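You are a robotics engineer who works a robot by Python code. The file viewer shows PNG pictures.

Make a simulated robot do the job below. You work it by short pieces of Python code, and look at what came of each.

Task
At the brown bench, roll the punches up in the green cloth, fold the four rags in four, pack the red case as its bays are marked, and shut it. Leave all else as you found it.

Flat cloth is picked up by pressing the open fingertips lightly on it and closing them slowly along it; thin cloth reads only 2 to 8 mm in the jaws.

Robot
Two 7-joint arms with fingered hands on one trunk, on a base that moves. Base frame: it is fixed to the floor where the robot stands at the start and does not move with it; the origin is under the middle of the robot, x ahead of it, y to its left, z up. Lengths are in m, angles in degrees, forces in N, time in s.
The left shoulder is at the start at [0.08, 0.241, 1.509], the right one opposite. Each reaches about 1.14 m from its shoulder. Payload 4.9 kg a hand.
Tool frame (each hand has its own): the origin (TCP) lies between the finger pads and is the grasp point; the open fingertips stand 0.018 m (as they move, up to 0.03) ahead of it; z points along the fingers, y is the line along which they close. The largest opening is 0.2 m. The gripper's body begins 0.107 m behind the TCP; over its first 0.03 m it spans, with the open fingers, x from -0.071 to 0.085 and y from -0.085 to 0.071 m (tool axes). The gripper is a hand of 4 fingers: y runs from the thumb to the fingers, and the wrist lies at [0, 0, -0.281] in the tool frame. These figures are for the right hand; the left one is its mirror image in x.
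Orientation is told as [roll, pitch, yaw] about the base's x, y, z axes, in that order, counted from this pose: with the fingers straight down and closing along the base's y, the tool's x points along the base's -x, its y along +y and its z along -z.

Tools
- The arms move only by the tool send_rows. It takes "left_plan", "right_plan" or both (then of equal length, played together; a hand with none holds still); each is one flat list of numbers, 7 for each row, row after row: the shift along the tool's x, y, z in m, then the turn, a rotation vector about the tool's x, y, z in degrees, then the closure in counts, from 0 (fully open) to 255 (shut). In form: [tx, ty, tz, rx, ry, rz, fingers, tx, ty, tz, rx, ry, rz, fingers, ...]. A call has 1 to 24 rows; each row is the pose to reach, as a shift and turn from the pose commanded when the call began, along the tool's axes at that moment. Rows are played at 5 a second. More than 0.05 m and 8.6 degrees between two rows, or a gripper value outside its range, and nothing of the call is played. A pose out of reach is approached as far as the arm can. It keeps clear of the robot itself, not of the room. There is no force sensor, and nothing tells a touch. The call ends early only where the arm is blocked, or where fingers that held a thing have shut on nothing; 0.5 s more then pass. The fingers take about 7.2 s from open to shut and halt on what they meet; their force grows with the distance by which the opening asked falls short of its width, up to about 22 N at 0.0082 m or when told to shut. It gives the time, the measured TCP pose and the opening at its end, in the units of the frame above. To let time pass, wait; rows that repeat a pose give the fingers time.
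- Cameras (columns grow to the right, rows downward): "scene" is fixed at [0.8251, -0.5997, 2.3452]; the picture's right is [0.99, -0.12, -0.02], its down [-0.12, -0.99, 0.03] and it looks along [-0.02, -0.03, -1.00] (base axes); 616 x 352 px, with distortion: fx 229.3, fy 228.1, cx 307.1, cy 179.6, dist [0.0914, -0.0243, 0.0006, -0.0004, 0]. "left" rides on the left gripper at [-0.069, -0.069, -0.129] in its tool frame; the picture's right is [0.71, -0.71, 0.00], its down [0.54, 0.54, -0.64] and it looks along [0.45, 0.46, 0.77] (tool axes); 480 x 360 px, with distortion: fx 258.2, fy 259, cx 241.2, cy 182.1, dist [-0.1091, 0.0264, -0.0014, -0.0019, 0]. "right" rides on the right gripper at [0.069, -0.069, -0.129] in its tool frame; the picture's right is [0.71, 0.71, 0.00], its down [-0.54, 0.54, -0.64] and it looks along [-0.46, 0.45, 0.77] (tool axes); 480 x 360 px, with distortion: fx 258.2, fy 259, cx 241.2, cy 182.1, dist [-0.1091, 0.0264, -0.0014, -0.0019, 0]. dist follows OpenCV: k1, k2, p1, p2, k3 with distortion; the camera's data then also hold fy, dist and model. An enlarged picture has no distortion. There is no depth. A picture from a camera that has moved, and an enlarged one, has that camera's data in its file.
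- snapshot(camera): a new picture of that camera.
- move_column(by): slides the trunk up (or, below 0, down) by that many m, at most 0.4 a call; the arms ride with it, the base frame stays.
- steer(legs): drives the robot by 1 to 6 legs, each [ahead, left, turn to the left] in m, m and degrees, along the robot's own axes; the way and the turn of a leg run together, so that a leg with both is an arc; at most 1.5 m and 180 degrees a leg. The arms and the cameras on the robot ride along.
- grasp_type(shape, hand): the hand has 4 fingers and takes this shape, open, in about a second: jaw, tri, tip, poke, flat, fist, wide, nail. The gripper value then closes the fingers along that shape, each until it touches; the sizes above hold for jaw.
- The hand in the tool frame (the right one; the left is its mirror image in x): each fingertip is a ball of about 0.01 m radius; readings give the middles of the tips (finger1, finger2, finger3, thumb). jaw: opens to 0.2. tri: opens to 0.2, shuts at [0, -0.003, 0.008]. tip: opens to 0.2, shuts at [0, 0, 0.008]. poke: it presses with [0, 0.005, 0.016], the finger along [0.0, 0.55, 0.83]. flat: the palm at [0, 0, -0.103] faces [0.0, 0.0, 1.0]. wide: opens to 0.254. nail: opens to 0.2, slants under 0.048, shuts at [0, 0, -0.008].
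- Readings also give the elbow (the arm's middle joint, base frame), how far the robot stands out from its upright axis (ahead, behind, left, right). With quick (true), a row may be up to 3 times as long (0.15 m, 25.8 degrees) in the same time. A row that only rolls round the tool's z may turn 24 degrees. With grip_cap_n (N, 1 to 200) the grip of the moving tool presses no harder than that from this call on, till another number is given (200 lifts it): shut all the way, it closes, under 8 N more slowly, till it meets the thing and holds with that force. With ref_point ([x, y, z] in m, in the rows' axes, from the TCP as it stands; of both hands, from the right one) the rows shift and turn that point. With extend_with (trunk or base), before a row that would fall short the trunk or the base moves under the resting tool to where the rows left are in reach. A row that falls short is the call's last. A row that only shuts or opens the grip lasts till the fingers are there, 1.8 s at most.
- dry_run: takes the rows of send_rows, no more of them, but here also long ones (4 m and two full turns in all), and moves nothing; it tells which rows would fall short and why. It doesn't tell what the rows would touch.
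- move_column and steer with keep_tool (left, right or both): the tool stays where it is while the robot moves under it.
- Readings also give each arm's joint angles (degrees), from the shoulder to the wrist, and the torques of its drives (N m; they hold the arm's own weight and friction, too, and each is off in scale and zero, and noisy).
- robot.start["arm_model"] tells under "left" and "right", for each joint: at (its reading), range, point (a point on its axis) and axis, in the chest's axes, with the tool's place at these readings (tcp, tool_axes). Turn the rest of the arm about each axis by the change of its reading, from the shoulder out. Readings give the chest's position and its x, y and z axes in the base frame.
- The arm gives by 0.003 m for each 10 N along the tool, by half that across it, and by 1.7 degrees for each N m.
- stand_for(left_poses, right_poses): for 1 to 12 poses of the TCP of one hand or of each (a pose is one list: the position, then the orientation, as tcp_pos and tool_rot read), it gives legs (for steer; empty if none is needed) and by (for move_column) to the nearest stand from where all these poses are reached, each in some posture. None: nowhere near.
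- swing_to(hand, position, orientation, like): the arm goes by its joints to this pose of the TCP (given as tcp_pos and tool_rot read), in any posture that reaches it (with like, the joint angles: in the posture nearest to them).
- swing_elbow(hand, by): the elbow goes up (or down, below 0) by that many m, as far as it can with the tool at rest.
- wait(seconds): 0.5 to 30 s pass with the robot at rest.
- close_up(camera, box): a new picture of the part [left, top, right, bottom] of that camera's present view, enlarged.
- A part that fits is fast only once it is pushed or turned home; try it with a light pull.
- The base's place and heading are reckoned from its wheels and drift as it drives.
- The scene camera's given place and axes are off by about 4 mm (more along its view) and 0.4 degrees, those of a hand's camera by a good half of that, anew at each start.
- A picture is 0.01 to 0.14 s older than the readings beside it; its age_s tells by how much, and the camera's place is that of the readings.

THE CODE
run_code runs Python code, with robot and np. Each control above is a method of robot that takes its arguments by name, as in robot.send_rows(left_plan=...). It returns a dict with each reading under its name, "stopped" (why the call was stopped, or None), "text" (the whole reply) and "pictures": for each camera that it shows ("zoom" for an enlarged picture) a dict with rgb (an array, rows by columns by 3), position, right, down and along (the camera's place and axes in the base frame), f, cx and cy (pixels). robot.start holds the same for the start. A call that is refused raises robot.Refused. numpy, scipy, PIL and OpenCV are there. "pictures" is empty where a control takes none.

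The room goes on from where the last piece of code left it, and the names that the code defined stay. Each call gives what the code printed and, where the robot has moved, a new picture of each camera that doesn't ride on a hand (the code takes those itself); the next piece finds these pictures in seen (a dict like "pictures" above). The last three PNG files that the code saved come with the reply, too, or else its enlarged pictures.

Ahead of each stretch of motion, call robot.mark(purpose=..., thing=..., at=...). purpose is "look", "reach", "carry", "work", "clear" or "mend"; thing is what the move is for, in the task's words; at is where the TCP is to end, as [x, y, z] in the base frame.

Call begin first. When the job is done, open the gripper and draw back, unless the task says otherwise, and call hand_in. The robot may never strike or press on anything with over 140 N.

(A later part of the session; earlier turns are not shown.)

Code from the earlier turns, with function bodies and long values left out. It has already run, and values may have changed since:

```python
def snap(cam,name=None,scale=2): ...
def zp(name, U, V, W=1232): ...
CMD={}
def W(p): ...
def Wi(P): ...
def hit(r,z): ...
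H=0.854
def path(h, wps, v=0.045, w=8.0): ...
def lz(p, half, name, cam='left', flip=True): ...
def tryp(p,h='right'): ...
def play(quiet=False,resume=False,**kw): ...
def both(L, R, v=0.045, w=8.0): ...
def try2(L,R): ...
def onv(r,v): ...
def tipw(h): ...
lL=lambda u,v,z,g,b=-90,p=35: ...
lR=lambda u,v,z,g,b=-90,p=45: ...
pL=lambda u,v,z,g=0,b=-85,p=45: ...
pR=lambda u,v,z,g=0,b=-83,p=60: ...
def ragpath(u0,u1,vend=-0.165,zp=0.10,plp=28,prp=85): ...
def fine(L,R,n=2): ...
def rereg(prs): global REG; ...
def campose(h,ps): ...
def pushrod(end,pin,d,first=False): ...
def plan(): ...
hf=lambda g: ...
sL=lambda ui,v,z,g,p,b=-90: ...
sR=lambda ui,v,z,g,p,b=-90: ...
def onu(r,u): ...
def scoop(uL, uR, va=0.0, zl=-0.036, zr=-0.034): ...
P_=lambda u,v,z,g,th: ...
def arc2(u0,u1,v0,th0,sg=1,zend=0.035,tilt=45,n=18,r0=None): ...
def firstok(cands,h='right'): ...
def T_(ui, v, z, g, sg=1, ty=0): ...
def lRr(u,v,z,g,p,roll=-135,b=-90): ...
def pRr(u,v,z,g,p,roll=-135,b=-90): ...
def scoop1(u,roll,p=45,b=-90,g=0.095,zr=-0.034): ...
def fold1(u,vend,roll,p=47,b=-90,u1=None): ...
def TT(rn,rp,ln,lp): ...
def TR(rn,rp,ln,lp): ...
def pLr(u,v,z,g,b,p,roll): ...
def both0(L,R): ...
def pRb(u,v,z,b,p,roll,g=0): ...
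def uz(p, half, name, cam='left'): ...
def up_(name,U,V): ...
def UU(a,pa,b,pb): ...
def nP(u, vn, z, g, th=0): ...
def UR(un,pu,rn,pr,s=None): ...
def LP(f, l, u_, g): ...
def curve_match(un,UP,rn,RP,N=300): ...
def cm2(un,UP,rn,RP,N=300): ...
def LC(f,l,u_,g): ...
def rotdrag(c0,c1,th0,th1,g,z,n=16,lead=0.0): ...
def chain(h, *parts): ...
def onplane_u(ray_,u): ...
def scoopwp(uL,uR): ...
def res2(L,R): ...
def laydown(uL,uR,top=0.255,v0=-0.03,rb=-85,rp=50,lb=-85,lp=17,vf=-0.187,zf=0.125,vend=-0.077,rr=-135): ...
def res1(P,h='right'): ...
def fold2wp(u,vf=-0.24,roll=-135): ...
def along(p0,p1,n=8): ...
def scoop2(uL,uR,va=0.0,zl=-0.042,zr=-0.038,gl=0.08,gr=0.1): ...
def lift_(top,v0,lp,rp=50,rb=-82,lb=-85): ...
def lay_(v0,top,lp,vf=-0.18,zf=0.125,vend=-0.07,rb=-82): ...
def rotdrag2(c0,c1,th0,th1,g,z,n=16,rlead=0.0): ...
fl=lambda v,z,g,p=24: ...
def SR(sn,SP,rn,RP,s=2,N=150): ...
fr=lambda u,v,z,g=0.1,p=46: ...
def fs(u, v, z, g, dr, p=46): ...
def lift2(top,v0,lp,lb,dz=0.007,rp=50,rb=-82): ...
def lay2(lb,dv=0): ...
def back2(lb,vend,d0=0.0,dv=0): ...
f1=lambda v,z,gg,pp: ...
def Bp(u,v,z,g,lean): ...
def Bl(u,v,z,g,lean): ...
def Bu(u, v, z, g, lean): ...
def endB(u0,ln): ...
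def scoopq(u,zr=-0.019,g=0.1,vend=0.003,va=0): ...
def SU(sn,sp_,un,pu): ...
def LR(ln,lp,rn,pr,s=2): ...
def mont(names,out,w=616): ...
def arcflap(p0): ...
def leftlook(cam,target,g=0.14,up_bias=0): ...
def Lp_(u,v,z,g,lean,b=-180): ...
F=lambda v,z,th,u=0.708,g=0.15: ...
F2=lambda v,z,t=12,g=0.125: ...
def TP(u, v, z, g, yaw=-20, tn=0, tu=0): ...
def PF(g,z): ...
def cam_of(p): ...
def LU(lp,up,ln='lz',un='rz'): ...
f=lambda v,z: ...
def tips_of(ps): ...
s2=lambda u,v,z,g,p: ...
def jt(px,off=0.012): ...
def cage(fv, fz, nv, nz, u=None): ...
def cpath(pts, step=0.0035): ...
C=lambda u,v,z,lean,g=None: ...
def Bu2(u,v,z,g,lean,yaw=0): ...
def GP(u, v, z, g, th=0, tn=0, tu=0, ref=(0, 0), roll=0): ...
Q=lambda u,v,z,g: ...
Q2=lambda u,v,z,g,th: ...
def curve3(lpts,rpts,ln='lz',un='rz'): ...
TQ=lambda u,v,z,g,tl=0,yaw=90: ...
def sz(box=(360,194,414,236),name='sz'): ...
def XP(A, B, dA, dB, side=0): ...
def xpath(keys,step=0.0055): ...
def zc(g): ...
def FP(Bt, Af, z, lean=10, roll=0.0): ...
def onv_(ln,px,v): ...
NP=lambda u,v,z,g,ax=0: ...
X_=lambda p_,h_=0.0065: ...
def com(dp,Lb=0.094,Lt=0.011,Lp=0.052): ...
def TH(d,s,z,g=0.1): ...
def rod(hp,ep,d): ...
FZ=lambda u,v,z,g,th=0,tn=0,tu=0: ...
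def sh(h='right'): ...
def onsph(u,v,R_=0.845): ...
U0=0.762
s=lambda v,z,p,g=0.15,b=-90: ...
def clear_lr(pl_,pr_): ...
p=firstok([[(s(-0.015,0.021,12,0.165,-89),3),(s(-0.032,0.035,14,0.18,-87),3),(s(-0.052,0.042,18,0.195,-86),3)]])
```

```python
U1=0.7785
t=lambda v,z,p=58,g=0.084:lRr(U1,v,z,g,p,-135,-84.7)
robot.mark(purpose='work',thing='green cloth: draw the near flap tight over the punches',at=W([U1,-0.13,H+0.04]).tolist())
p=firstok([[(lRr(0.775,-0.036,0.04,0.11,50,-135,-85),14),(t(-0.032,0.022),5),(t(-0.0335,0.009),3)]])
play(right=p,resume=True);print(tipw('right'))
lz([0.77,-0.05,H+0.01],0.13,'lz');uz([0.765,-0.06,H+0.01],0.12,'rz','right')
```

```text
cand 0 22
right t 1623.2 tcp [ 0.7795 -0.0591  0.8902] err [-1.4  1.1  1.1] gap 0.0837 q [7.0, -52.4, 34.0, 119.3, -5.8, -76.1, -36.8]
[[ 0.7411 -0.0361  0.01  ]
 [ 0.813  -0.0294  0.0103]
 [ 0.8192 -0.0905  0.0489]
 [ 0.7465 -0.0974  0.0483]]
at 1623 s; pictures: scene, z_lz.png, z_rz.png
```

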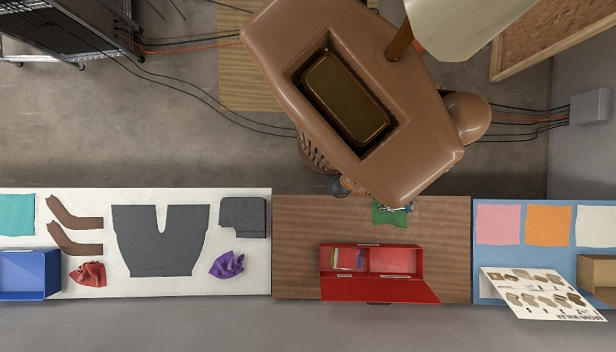

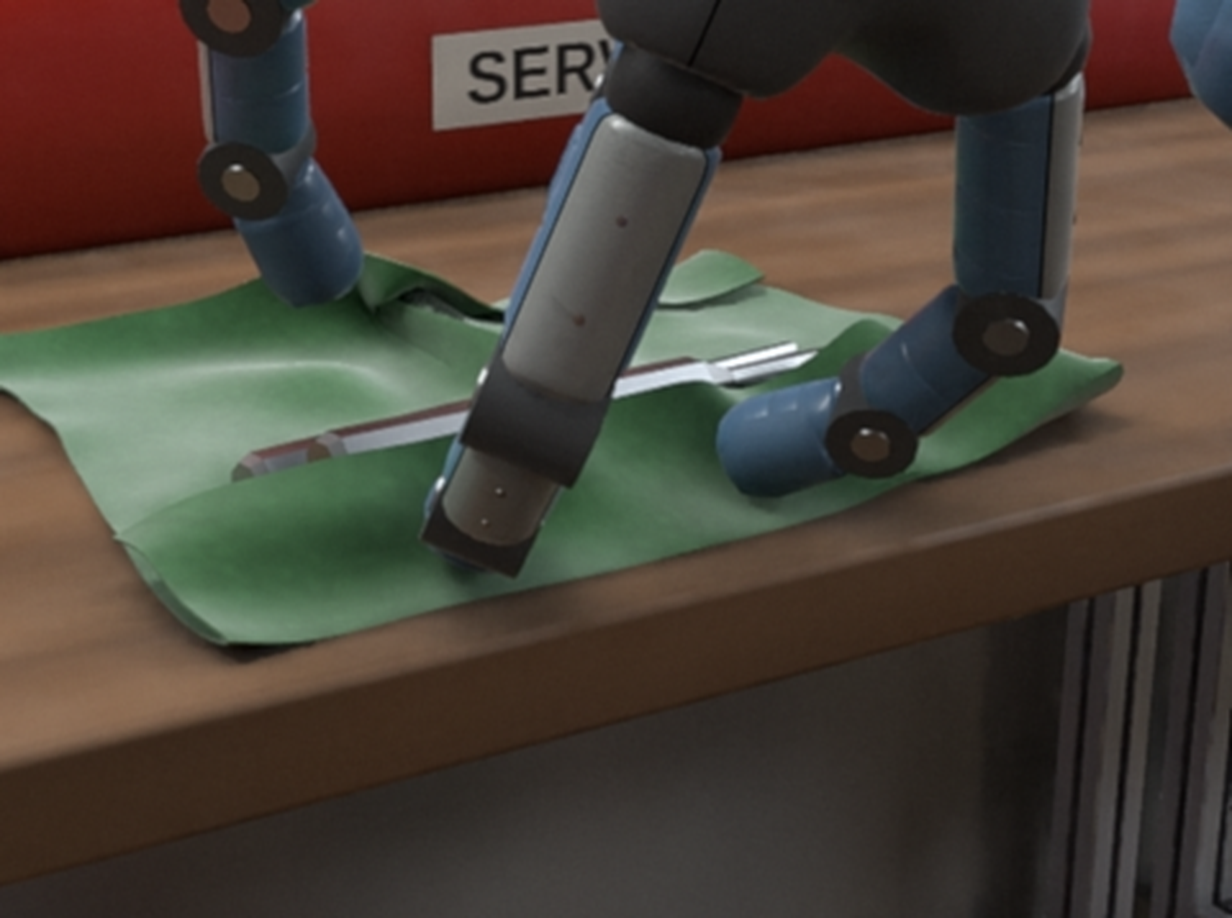

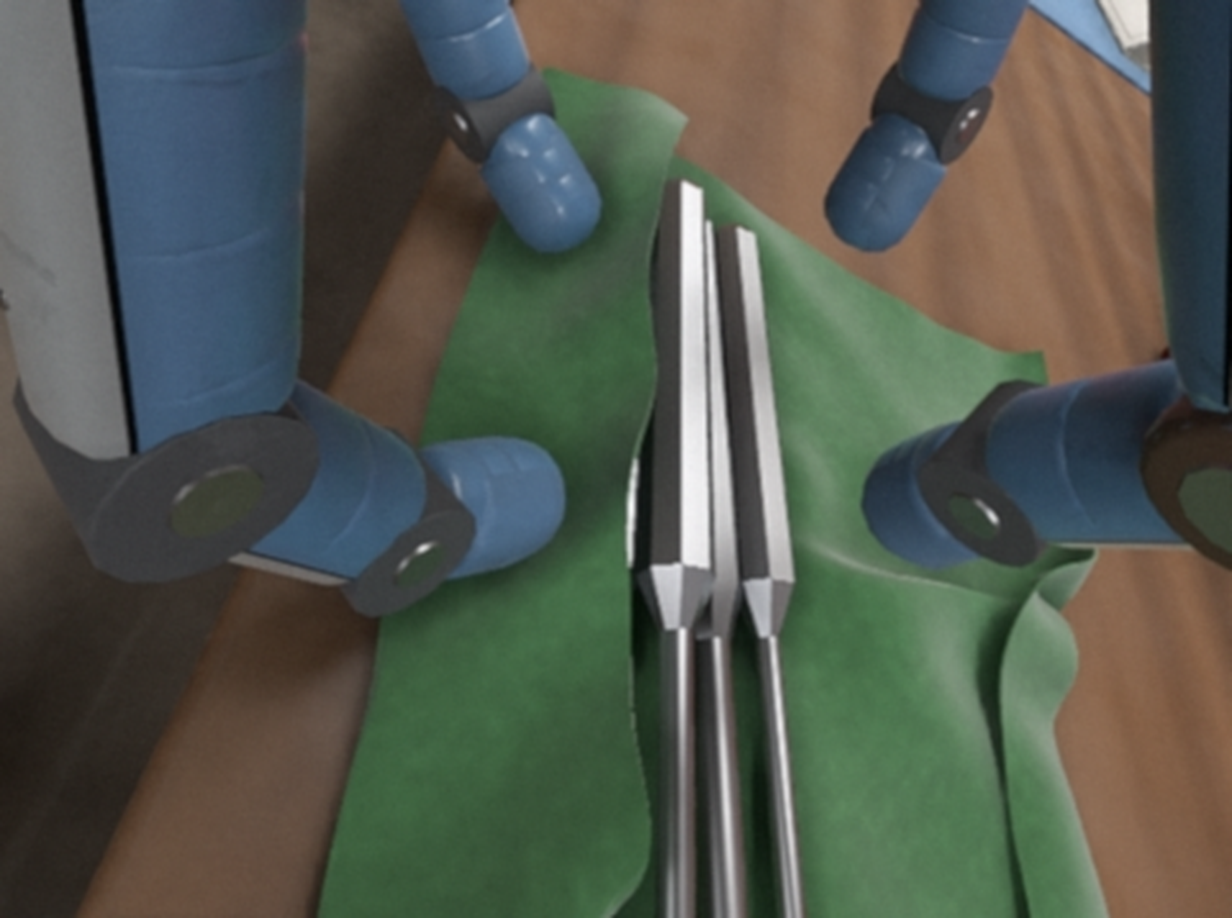

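```python
p=firstok([[(t(-0.038,0.0075),2),(t(-0.041,0.0135),2)]])
play(right=p,resume=True);print(tipw('right'))
lz([0.77,-0.05,H+0.01],0.13,'lz');uz([0.765,-0.06,H+0.01],0.12,'rz','right')
```

```text
cand 0 4
right t 1624.6 tcp [ 0.7791 -0.067   0.8952] err [-1.8  0.8  1.6] gap 0.084 q [6.8, -52.9, 35.2, 119.5, -4.7, -75.9, -37.4]
[[ 0.7395 -0.0429  0.015 ]
 [ 0.8136 -0.0366  0.015 ]
 [ 0.8188 -0.0984  0.0539]
 [ 0.7462 -0.1053  0.0532]]
at 1625 s; pictures: scene, z_lz.png, z_rz.png
```

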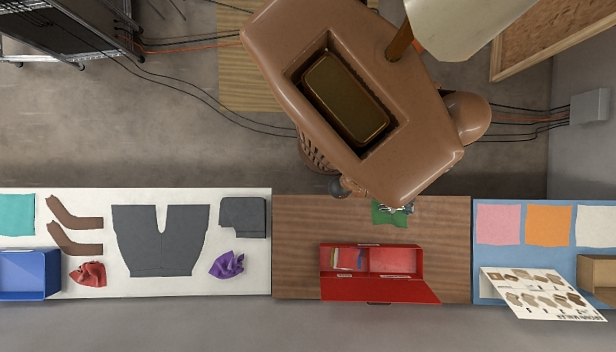

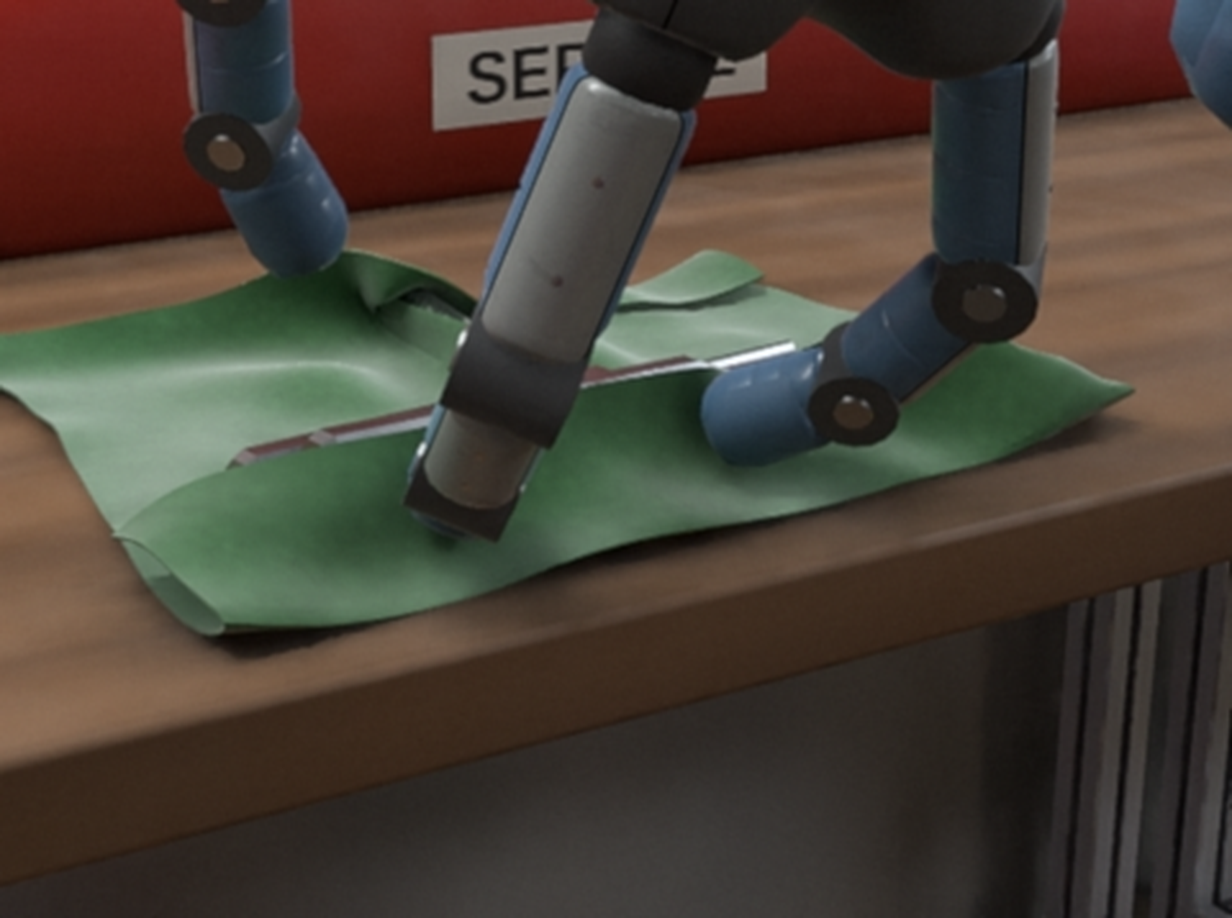

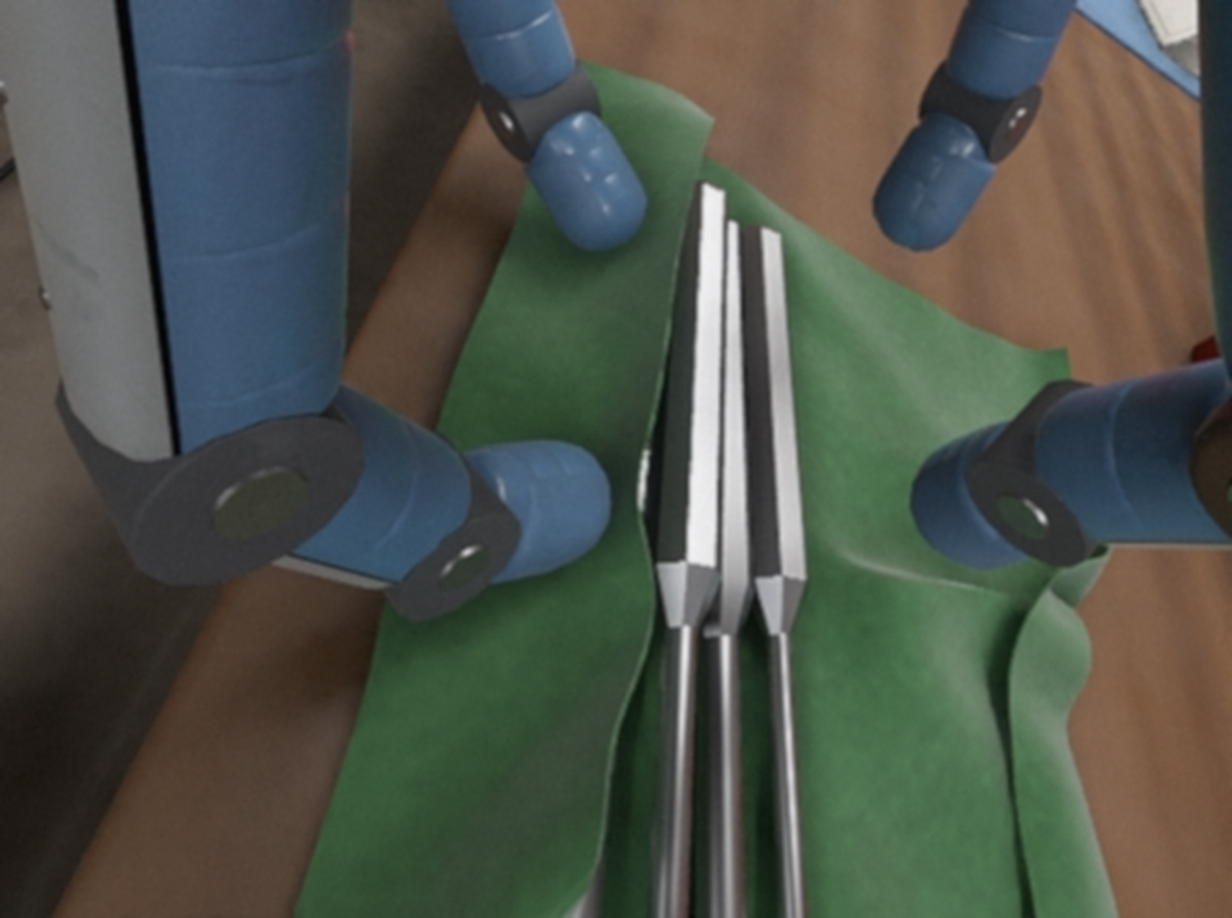

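```python
p=firstok([[t(-0.044,0.0185),t(-0.049,0.0228),t(-0.054,0.028),t(-0.060,0.0315),t(-0.067,0.0325)]])
play(right=p,resume=True);print(tipw('right'))
lz([0.77,-0.06,H+0.01],0.13,'lz');uz([0.765,-0.07,H+0.01],0.12,'rz','right')
```

```text
cand 0 5
right t 1626.5 tcp [ 0.7793 -0.0931  0.9143] err [-1.6  0.6  1.7] gap 0.084 q [6.0, -54.5, 39.0, 120.4, -1.3, -75.8, -39.7]
[[ 0.7396 -0.0691  0.0341]
 [ 0.8137 -0.0628  0.0341]
 [ 0.8189 -0.1245  0.073 ]
 [ 0.7463 -0.1315  0.0724]]
at 1627 s; pictures: scene, z_lz.png, z_rz.png
```

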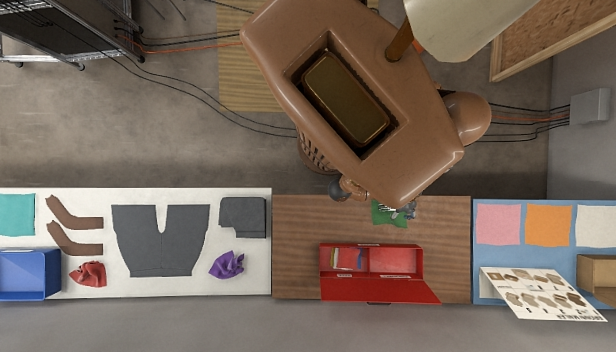

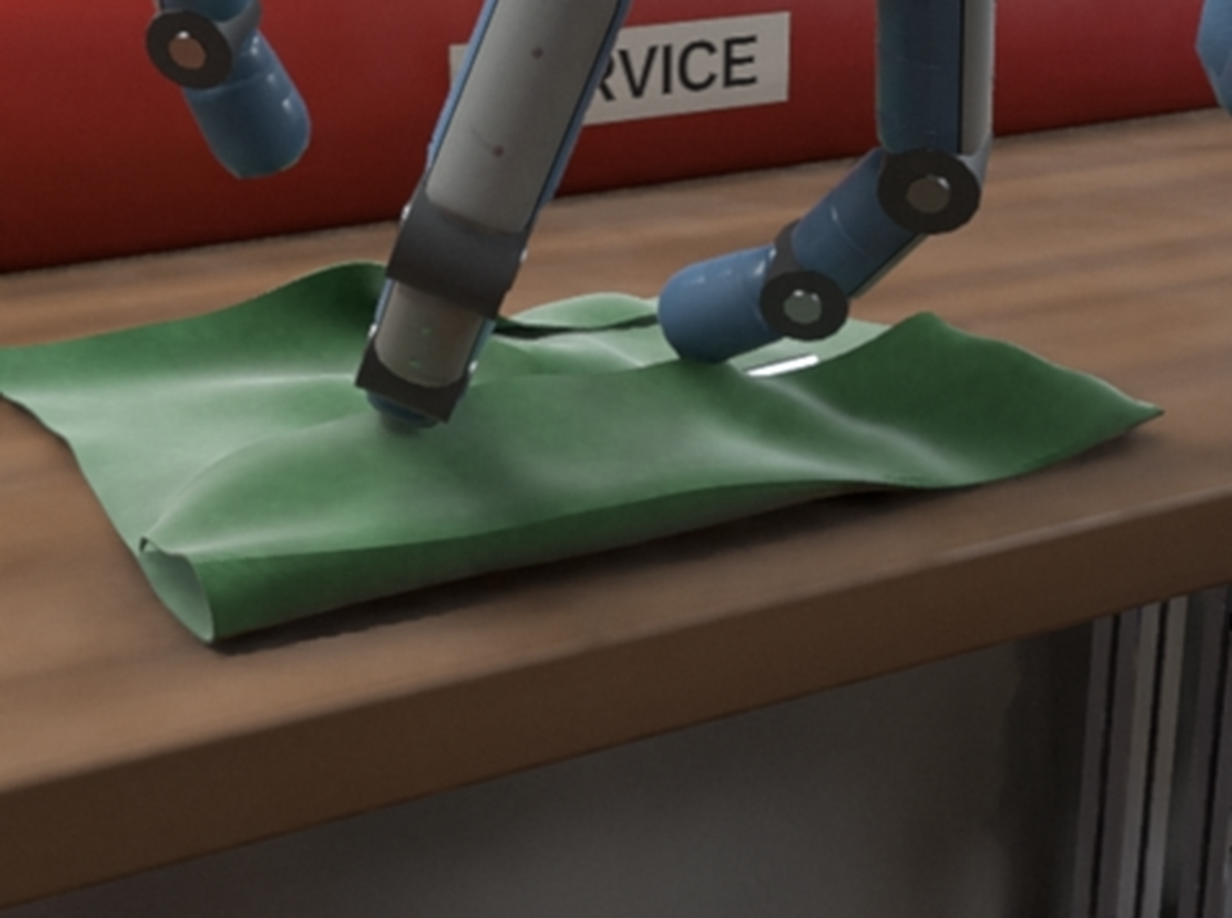

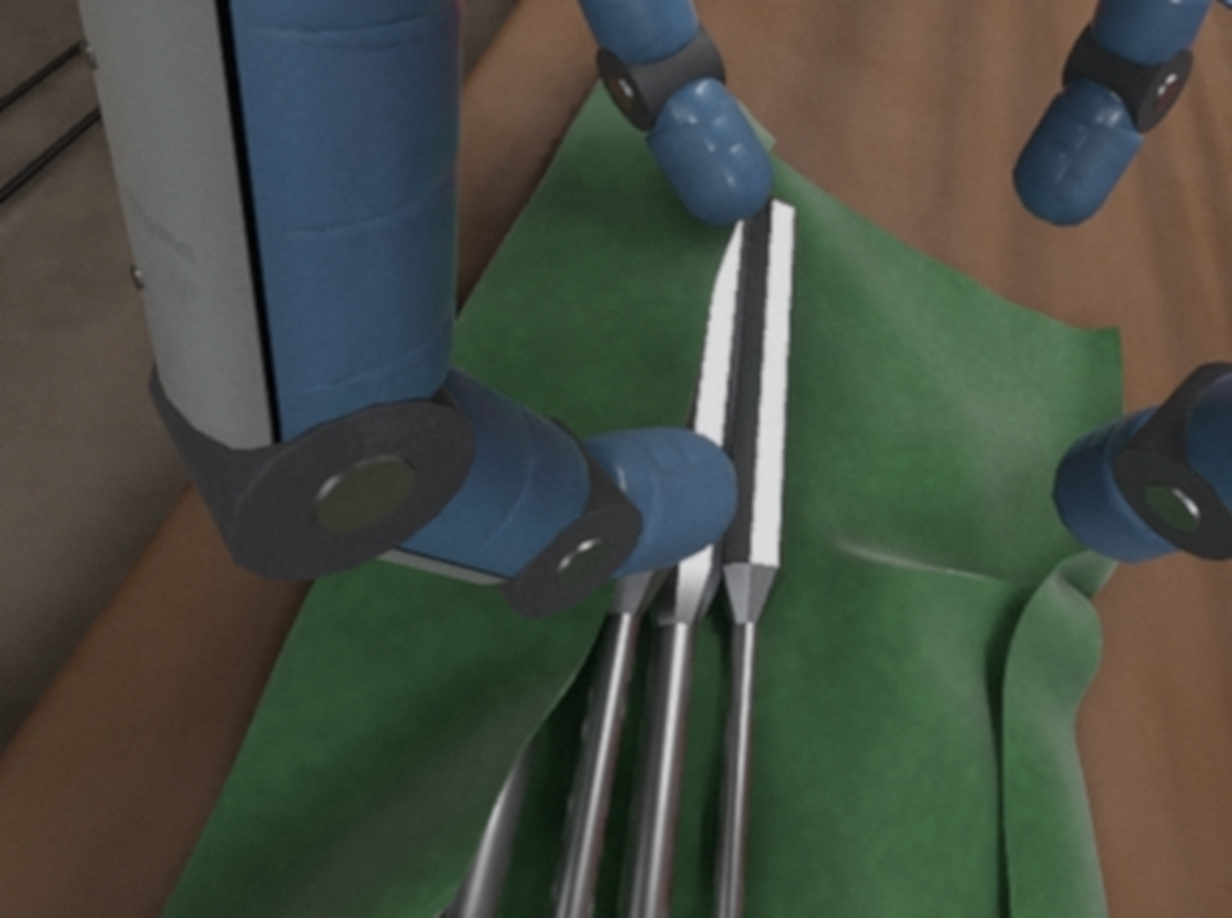

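```python
t2=lambda v,z,p=58,g=0.15,b=-85,u=0.757:lRr(u,v,z,g,p,-135,b)
p=firstok([[(t(-0.064,0.045),2),(t2(-0.02,0.05,58,0.12),6),(t2(0.008,0.03),6),(t2(0.004,0.0095),2)]])
play(right=p,resume=True);print(tipw('right'))
lz([0.76,-0.05,H+0.01],0.14,'lz');uz([0.75,-0.06,H+0.01],0.15,'rz','right')
```

```text
cand 0 16
right t 1630.2 tcp [ 0.7588 -0.042   0.9028] err [-2.2  0.6  0.9] gap 0.1455 q [11.3, -53.8, 31.0, 123.0, -7.7, -77.0, -37.2]
[[ 0.6959 -0.0008  0.01  ]
 [ 0.8144  0.0092  0.0111]
 [ 0.8229 -0.0913  0.0738]
 [ 0.7042 -0.1017  0.0737]]
at 1630 s; pictures: scene, z_lz.png, z_rz.png
```

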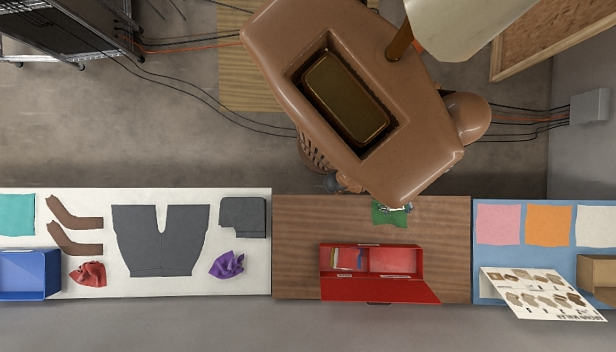

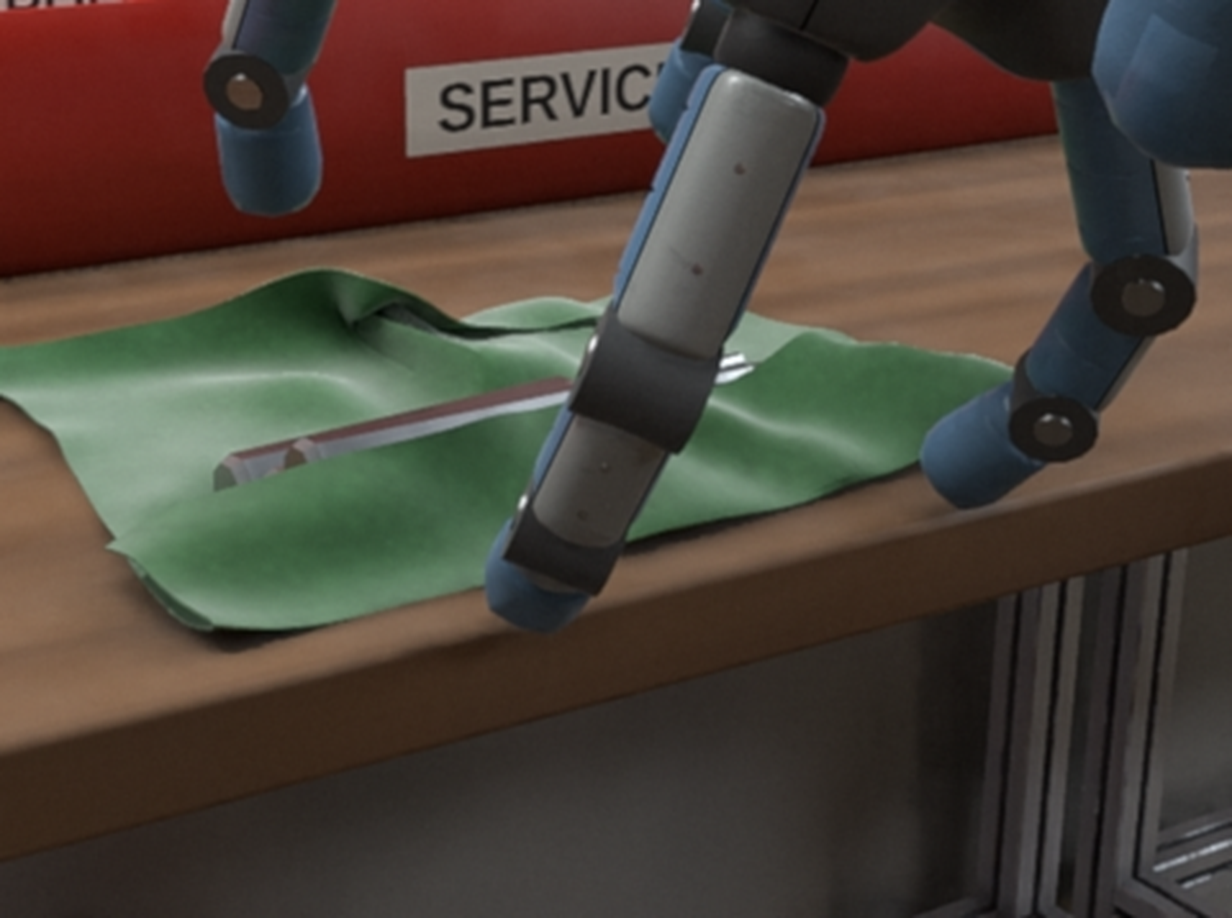

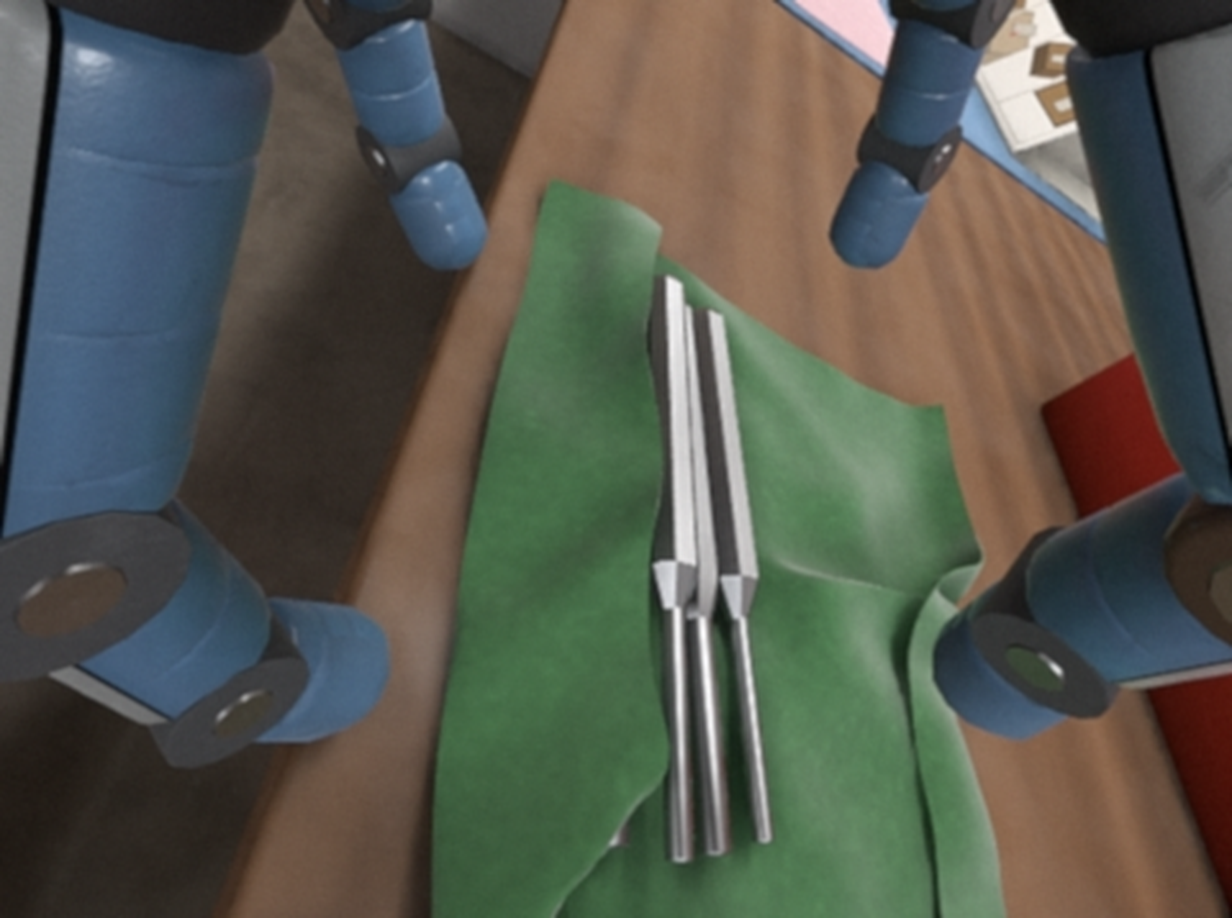

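```python
BB=-84.7;UC=0.7725
def cage(fv,fz,nv,nz,u=None):
    u=UC if u is None else u
    sp=np.hypot(nv-fv,fz-nz);lean=np.degrees(np.arctan2(fz-nz,nv-fv));g=max(2*(sp/np.sqrt(2)-0.0095),0)
    return pRr(u,(fv+nv)/2,(fz+nz)/2,g,90-lean,-135,BB)
robot.mark(purpose='work',thing='green cloth: draw the near flap tight over the punches',at=W([UC,-0.08,H+0.05]).tolist())
pts=[(-0.030,0.024,0.020,-0.002),(-0.0335,0.009,0.017,-0.016),(-0.0385,0.0075,0.0145,-0.014),(-0.042,0.013,0.014,-0.005),(-0.0455,0.0178,0.0115,0.002),(-0.050,0.0218,0.005,0.0078),(-0.055,0.027,-0.002,0.0085),(-0.061,0.0305,-0.010,0.0085),(-0.067,0.0315,-0.018,0.0085)]
p=path('right',[(cage(-0.06,0.06,0.02,0.015),9),(cage(*pts[0]),8)])+cpath(pts[:3])
p2=cpath(pts[2:])
print(len(p),len(p2),tryp(p+p2),clear_lr(CMD['left'],p+p2))
play(right=p,resume=True);print(tipw('right'))
lz([0.77,-0.05,H+0.01],0.13,'lz');uz([0.765,-0.05,H+0.01],0.12,'rz','right')
```

```text
20 6 True 0.09234692490705866
right t 1634.8 tcp [ 0.7702 -0.0086  0.8598] err [-2.   0.6  1.6] gap 0.0615 q [9.3, -51.4, 32.5, 118.8, 2.6, -74.5, -40.2]
[[ 0.7399  0.0121 -0.0118]
 [ 0.7968  0.0174 -0.0122]
 [ 0.8012 -0.0348  0.0093]
 [ 0.7449 -0.0402  0.0082]]
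at 1635 s; pictures: scene, z_lz.png, z_rz.png
```

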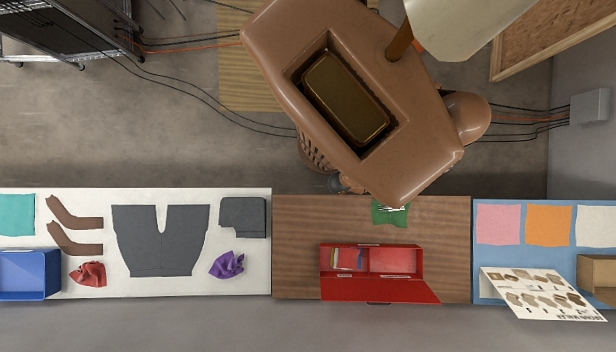

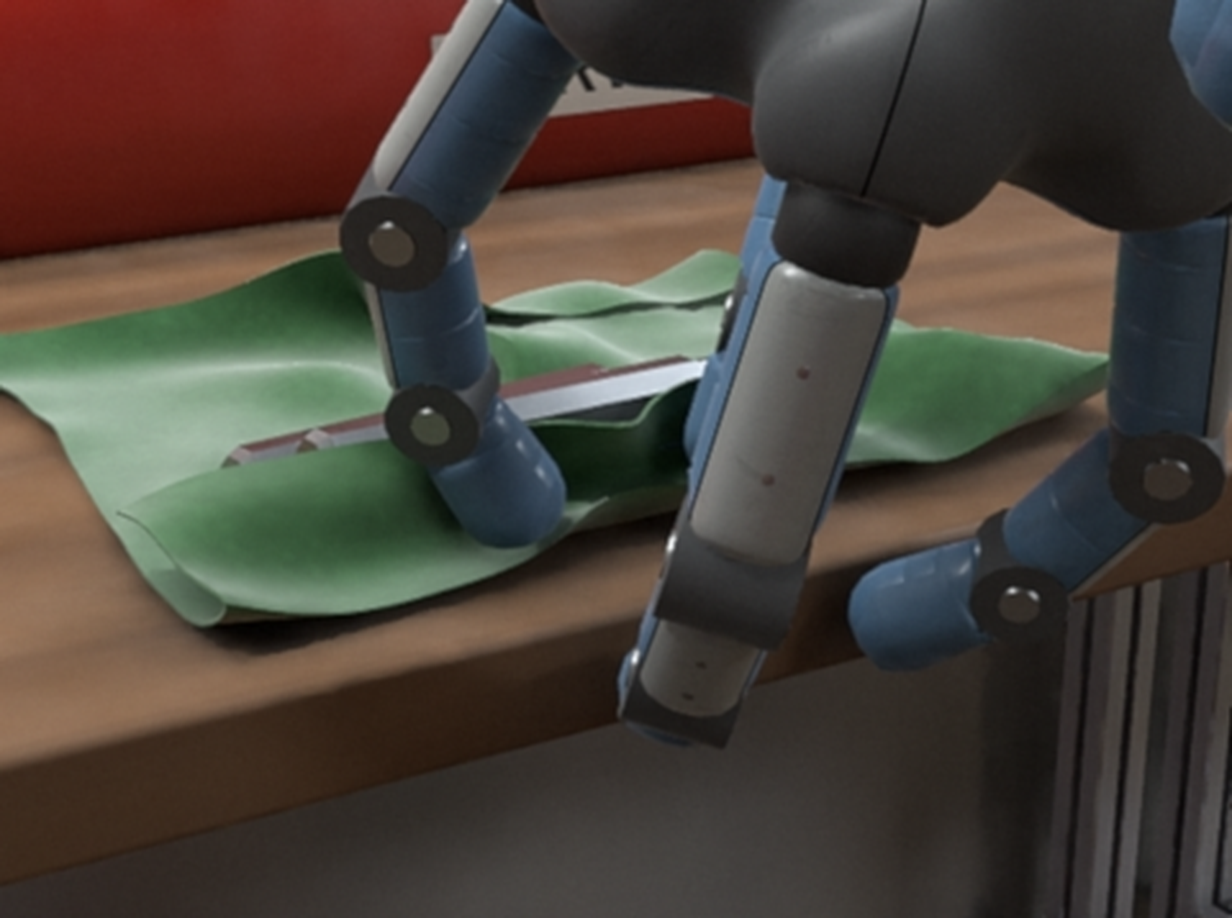

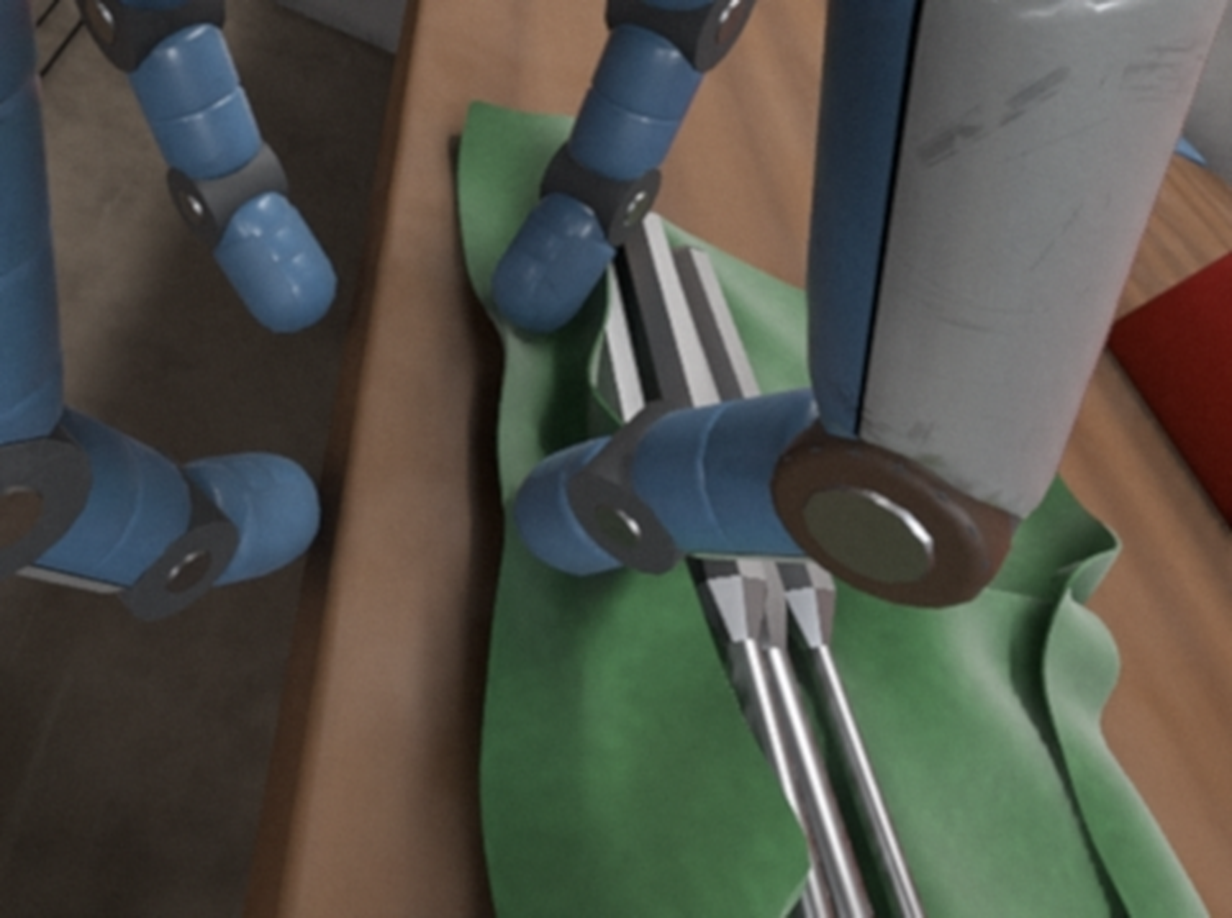

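```python
play(right=p2,resume=True);print(tipw('right'))
lz([0.77,-0.05,H+0.01],0.13,'lz');uz([0.765,-0.05,H+0.01],0.12,'rz','right')
```

```text
right t 1636.8 tcp [ 0.7708 -0.039   0.8828] err [-1.4  0.2  1.6] gap 0.0561 q [8.9, -52.8, 35.0, 120.3, 1.8, -75.2, -40.8]
[[ 0.742  -0.0208  0.01  ]
 [ 0.7957 -0.0156  0.0096]
 [ 0.7993 -0.0641  0.0333]
 [ 0.7457 -0.0702  0.0323]]
at 1637 s; pictures: scene, z_lz.png, z_rz.png
```

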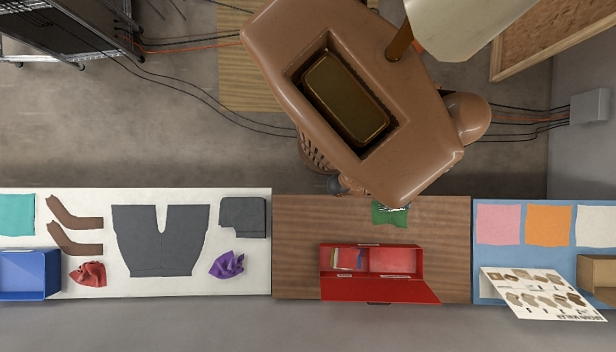

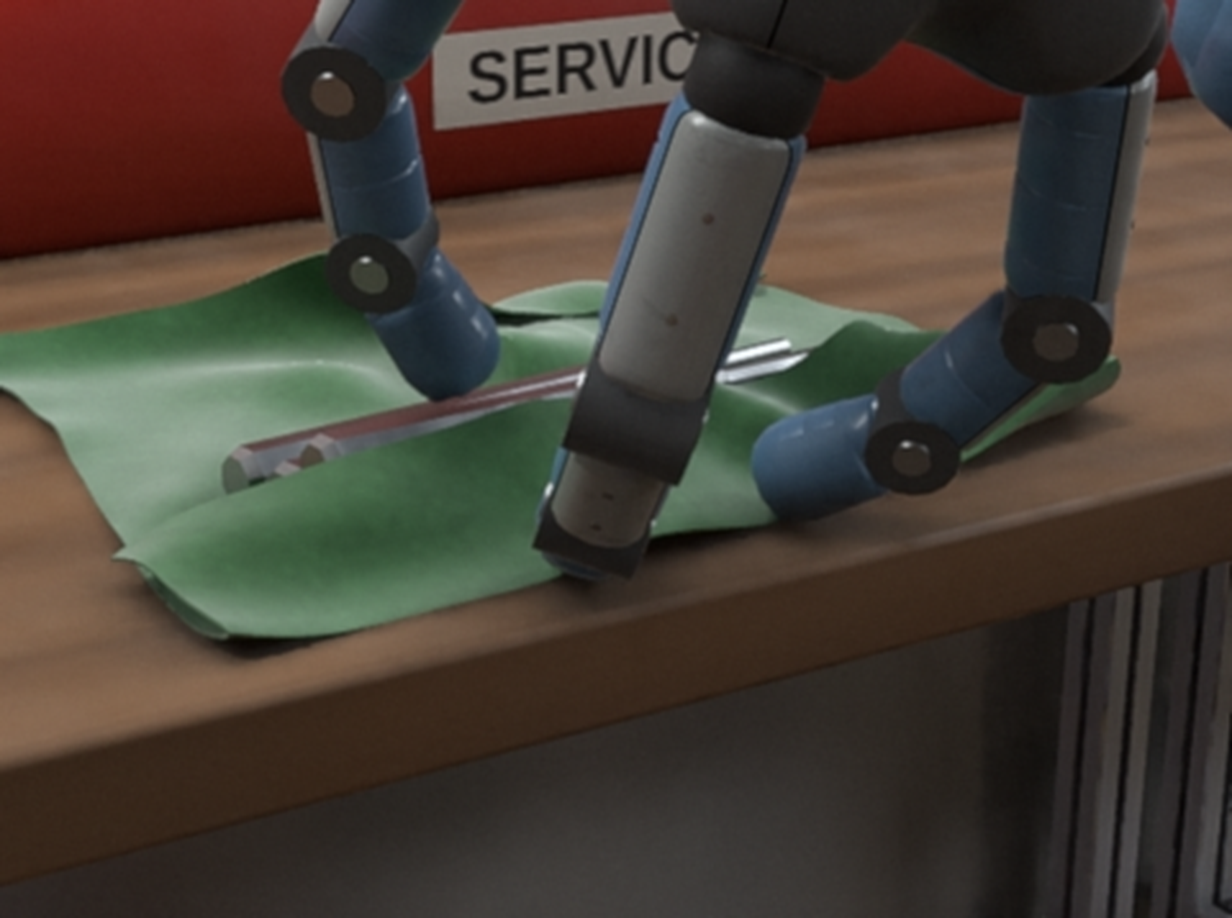

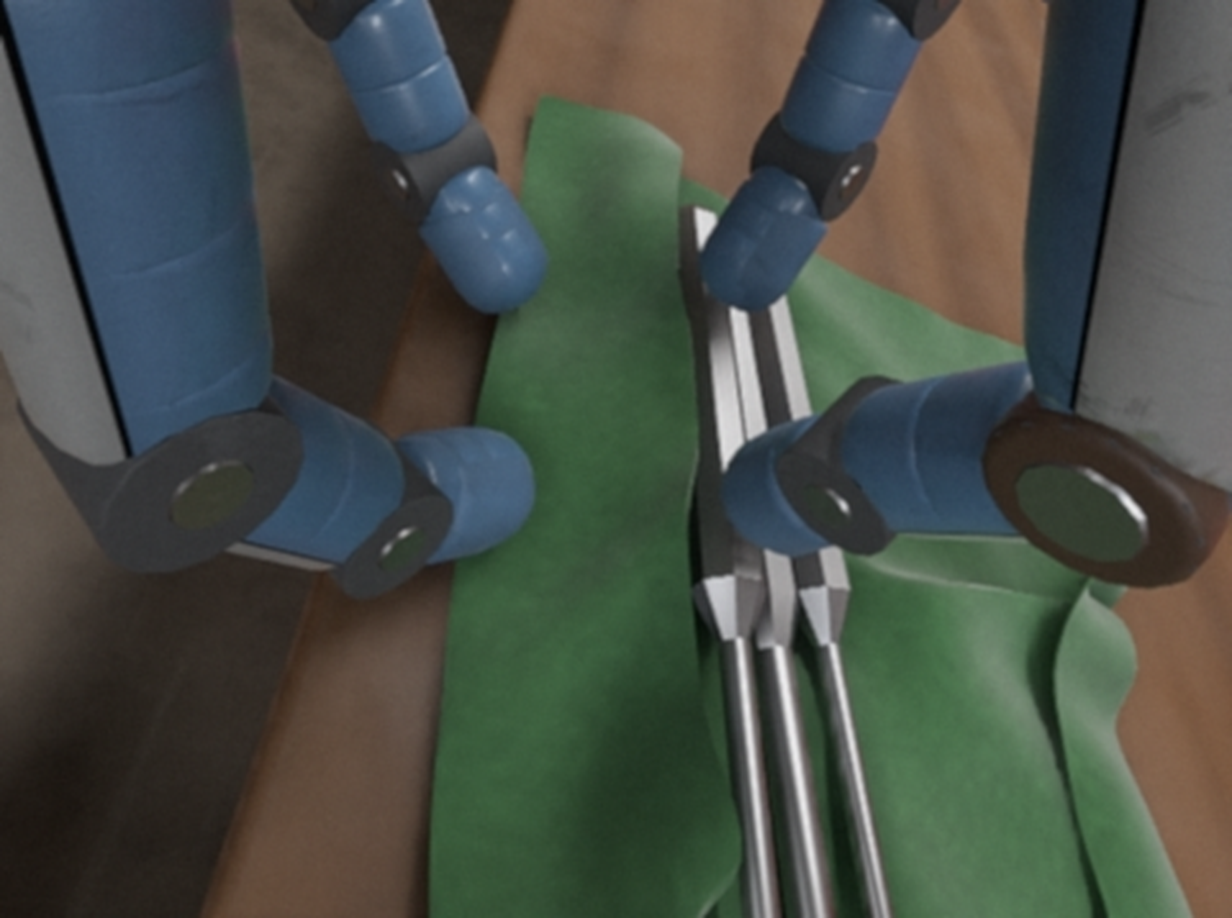

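```python
UC=0.788
robot.mark(purpose='work',thing='punches: push them into the fold of the cloth',at=W([UC,-0.045,H+0.03]).tolist())
p=path('right',[(cage(-0.072,0.046,-0.018,0.028,0.7725),2),(cage(-0.112,0.04,-0.033,0.048),7),(cage(-0.113,0.0105,-0.034,0.033),4)])
p2=cpath([(-0.113,0.0105,-0.034,0.033),(-0.105,0.0105,-0.026,0.033),(-0.095,0.0105,-0.016,0.033)])
print(tryp(p+p2))
play(right=p+p2,resume=True);print(tipw('right'))
lz([0.77,-0.05,H+0.01],0.13,'lz');uz([0.765,-0.05,H+0.01],0.12,'rz','right')
```

```text
True
right t 1640.3 tcp [ 0.7861 -0.0575  0.885 ] err [-2.   0.5  1.6] gap 0.0975 q [-2.8, -50.5, 63.4, 100.6, 59.3, -83.6, -72.0]
[[ 0.7412 -0.02    0.0339]
 [ 0.8237 -0.0118  0.0334]
 [ 0.8302 -0.0913  0.0125]
 [ 0.7484 -0.0988  0.0116]]
at 1641 s; pictures: scene, z_lz.png, z_rz.png
```

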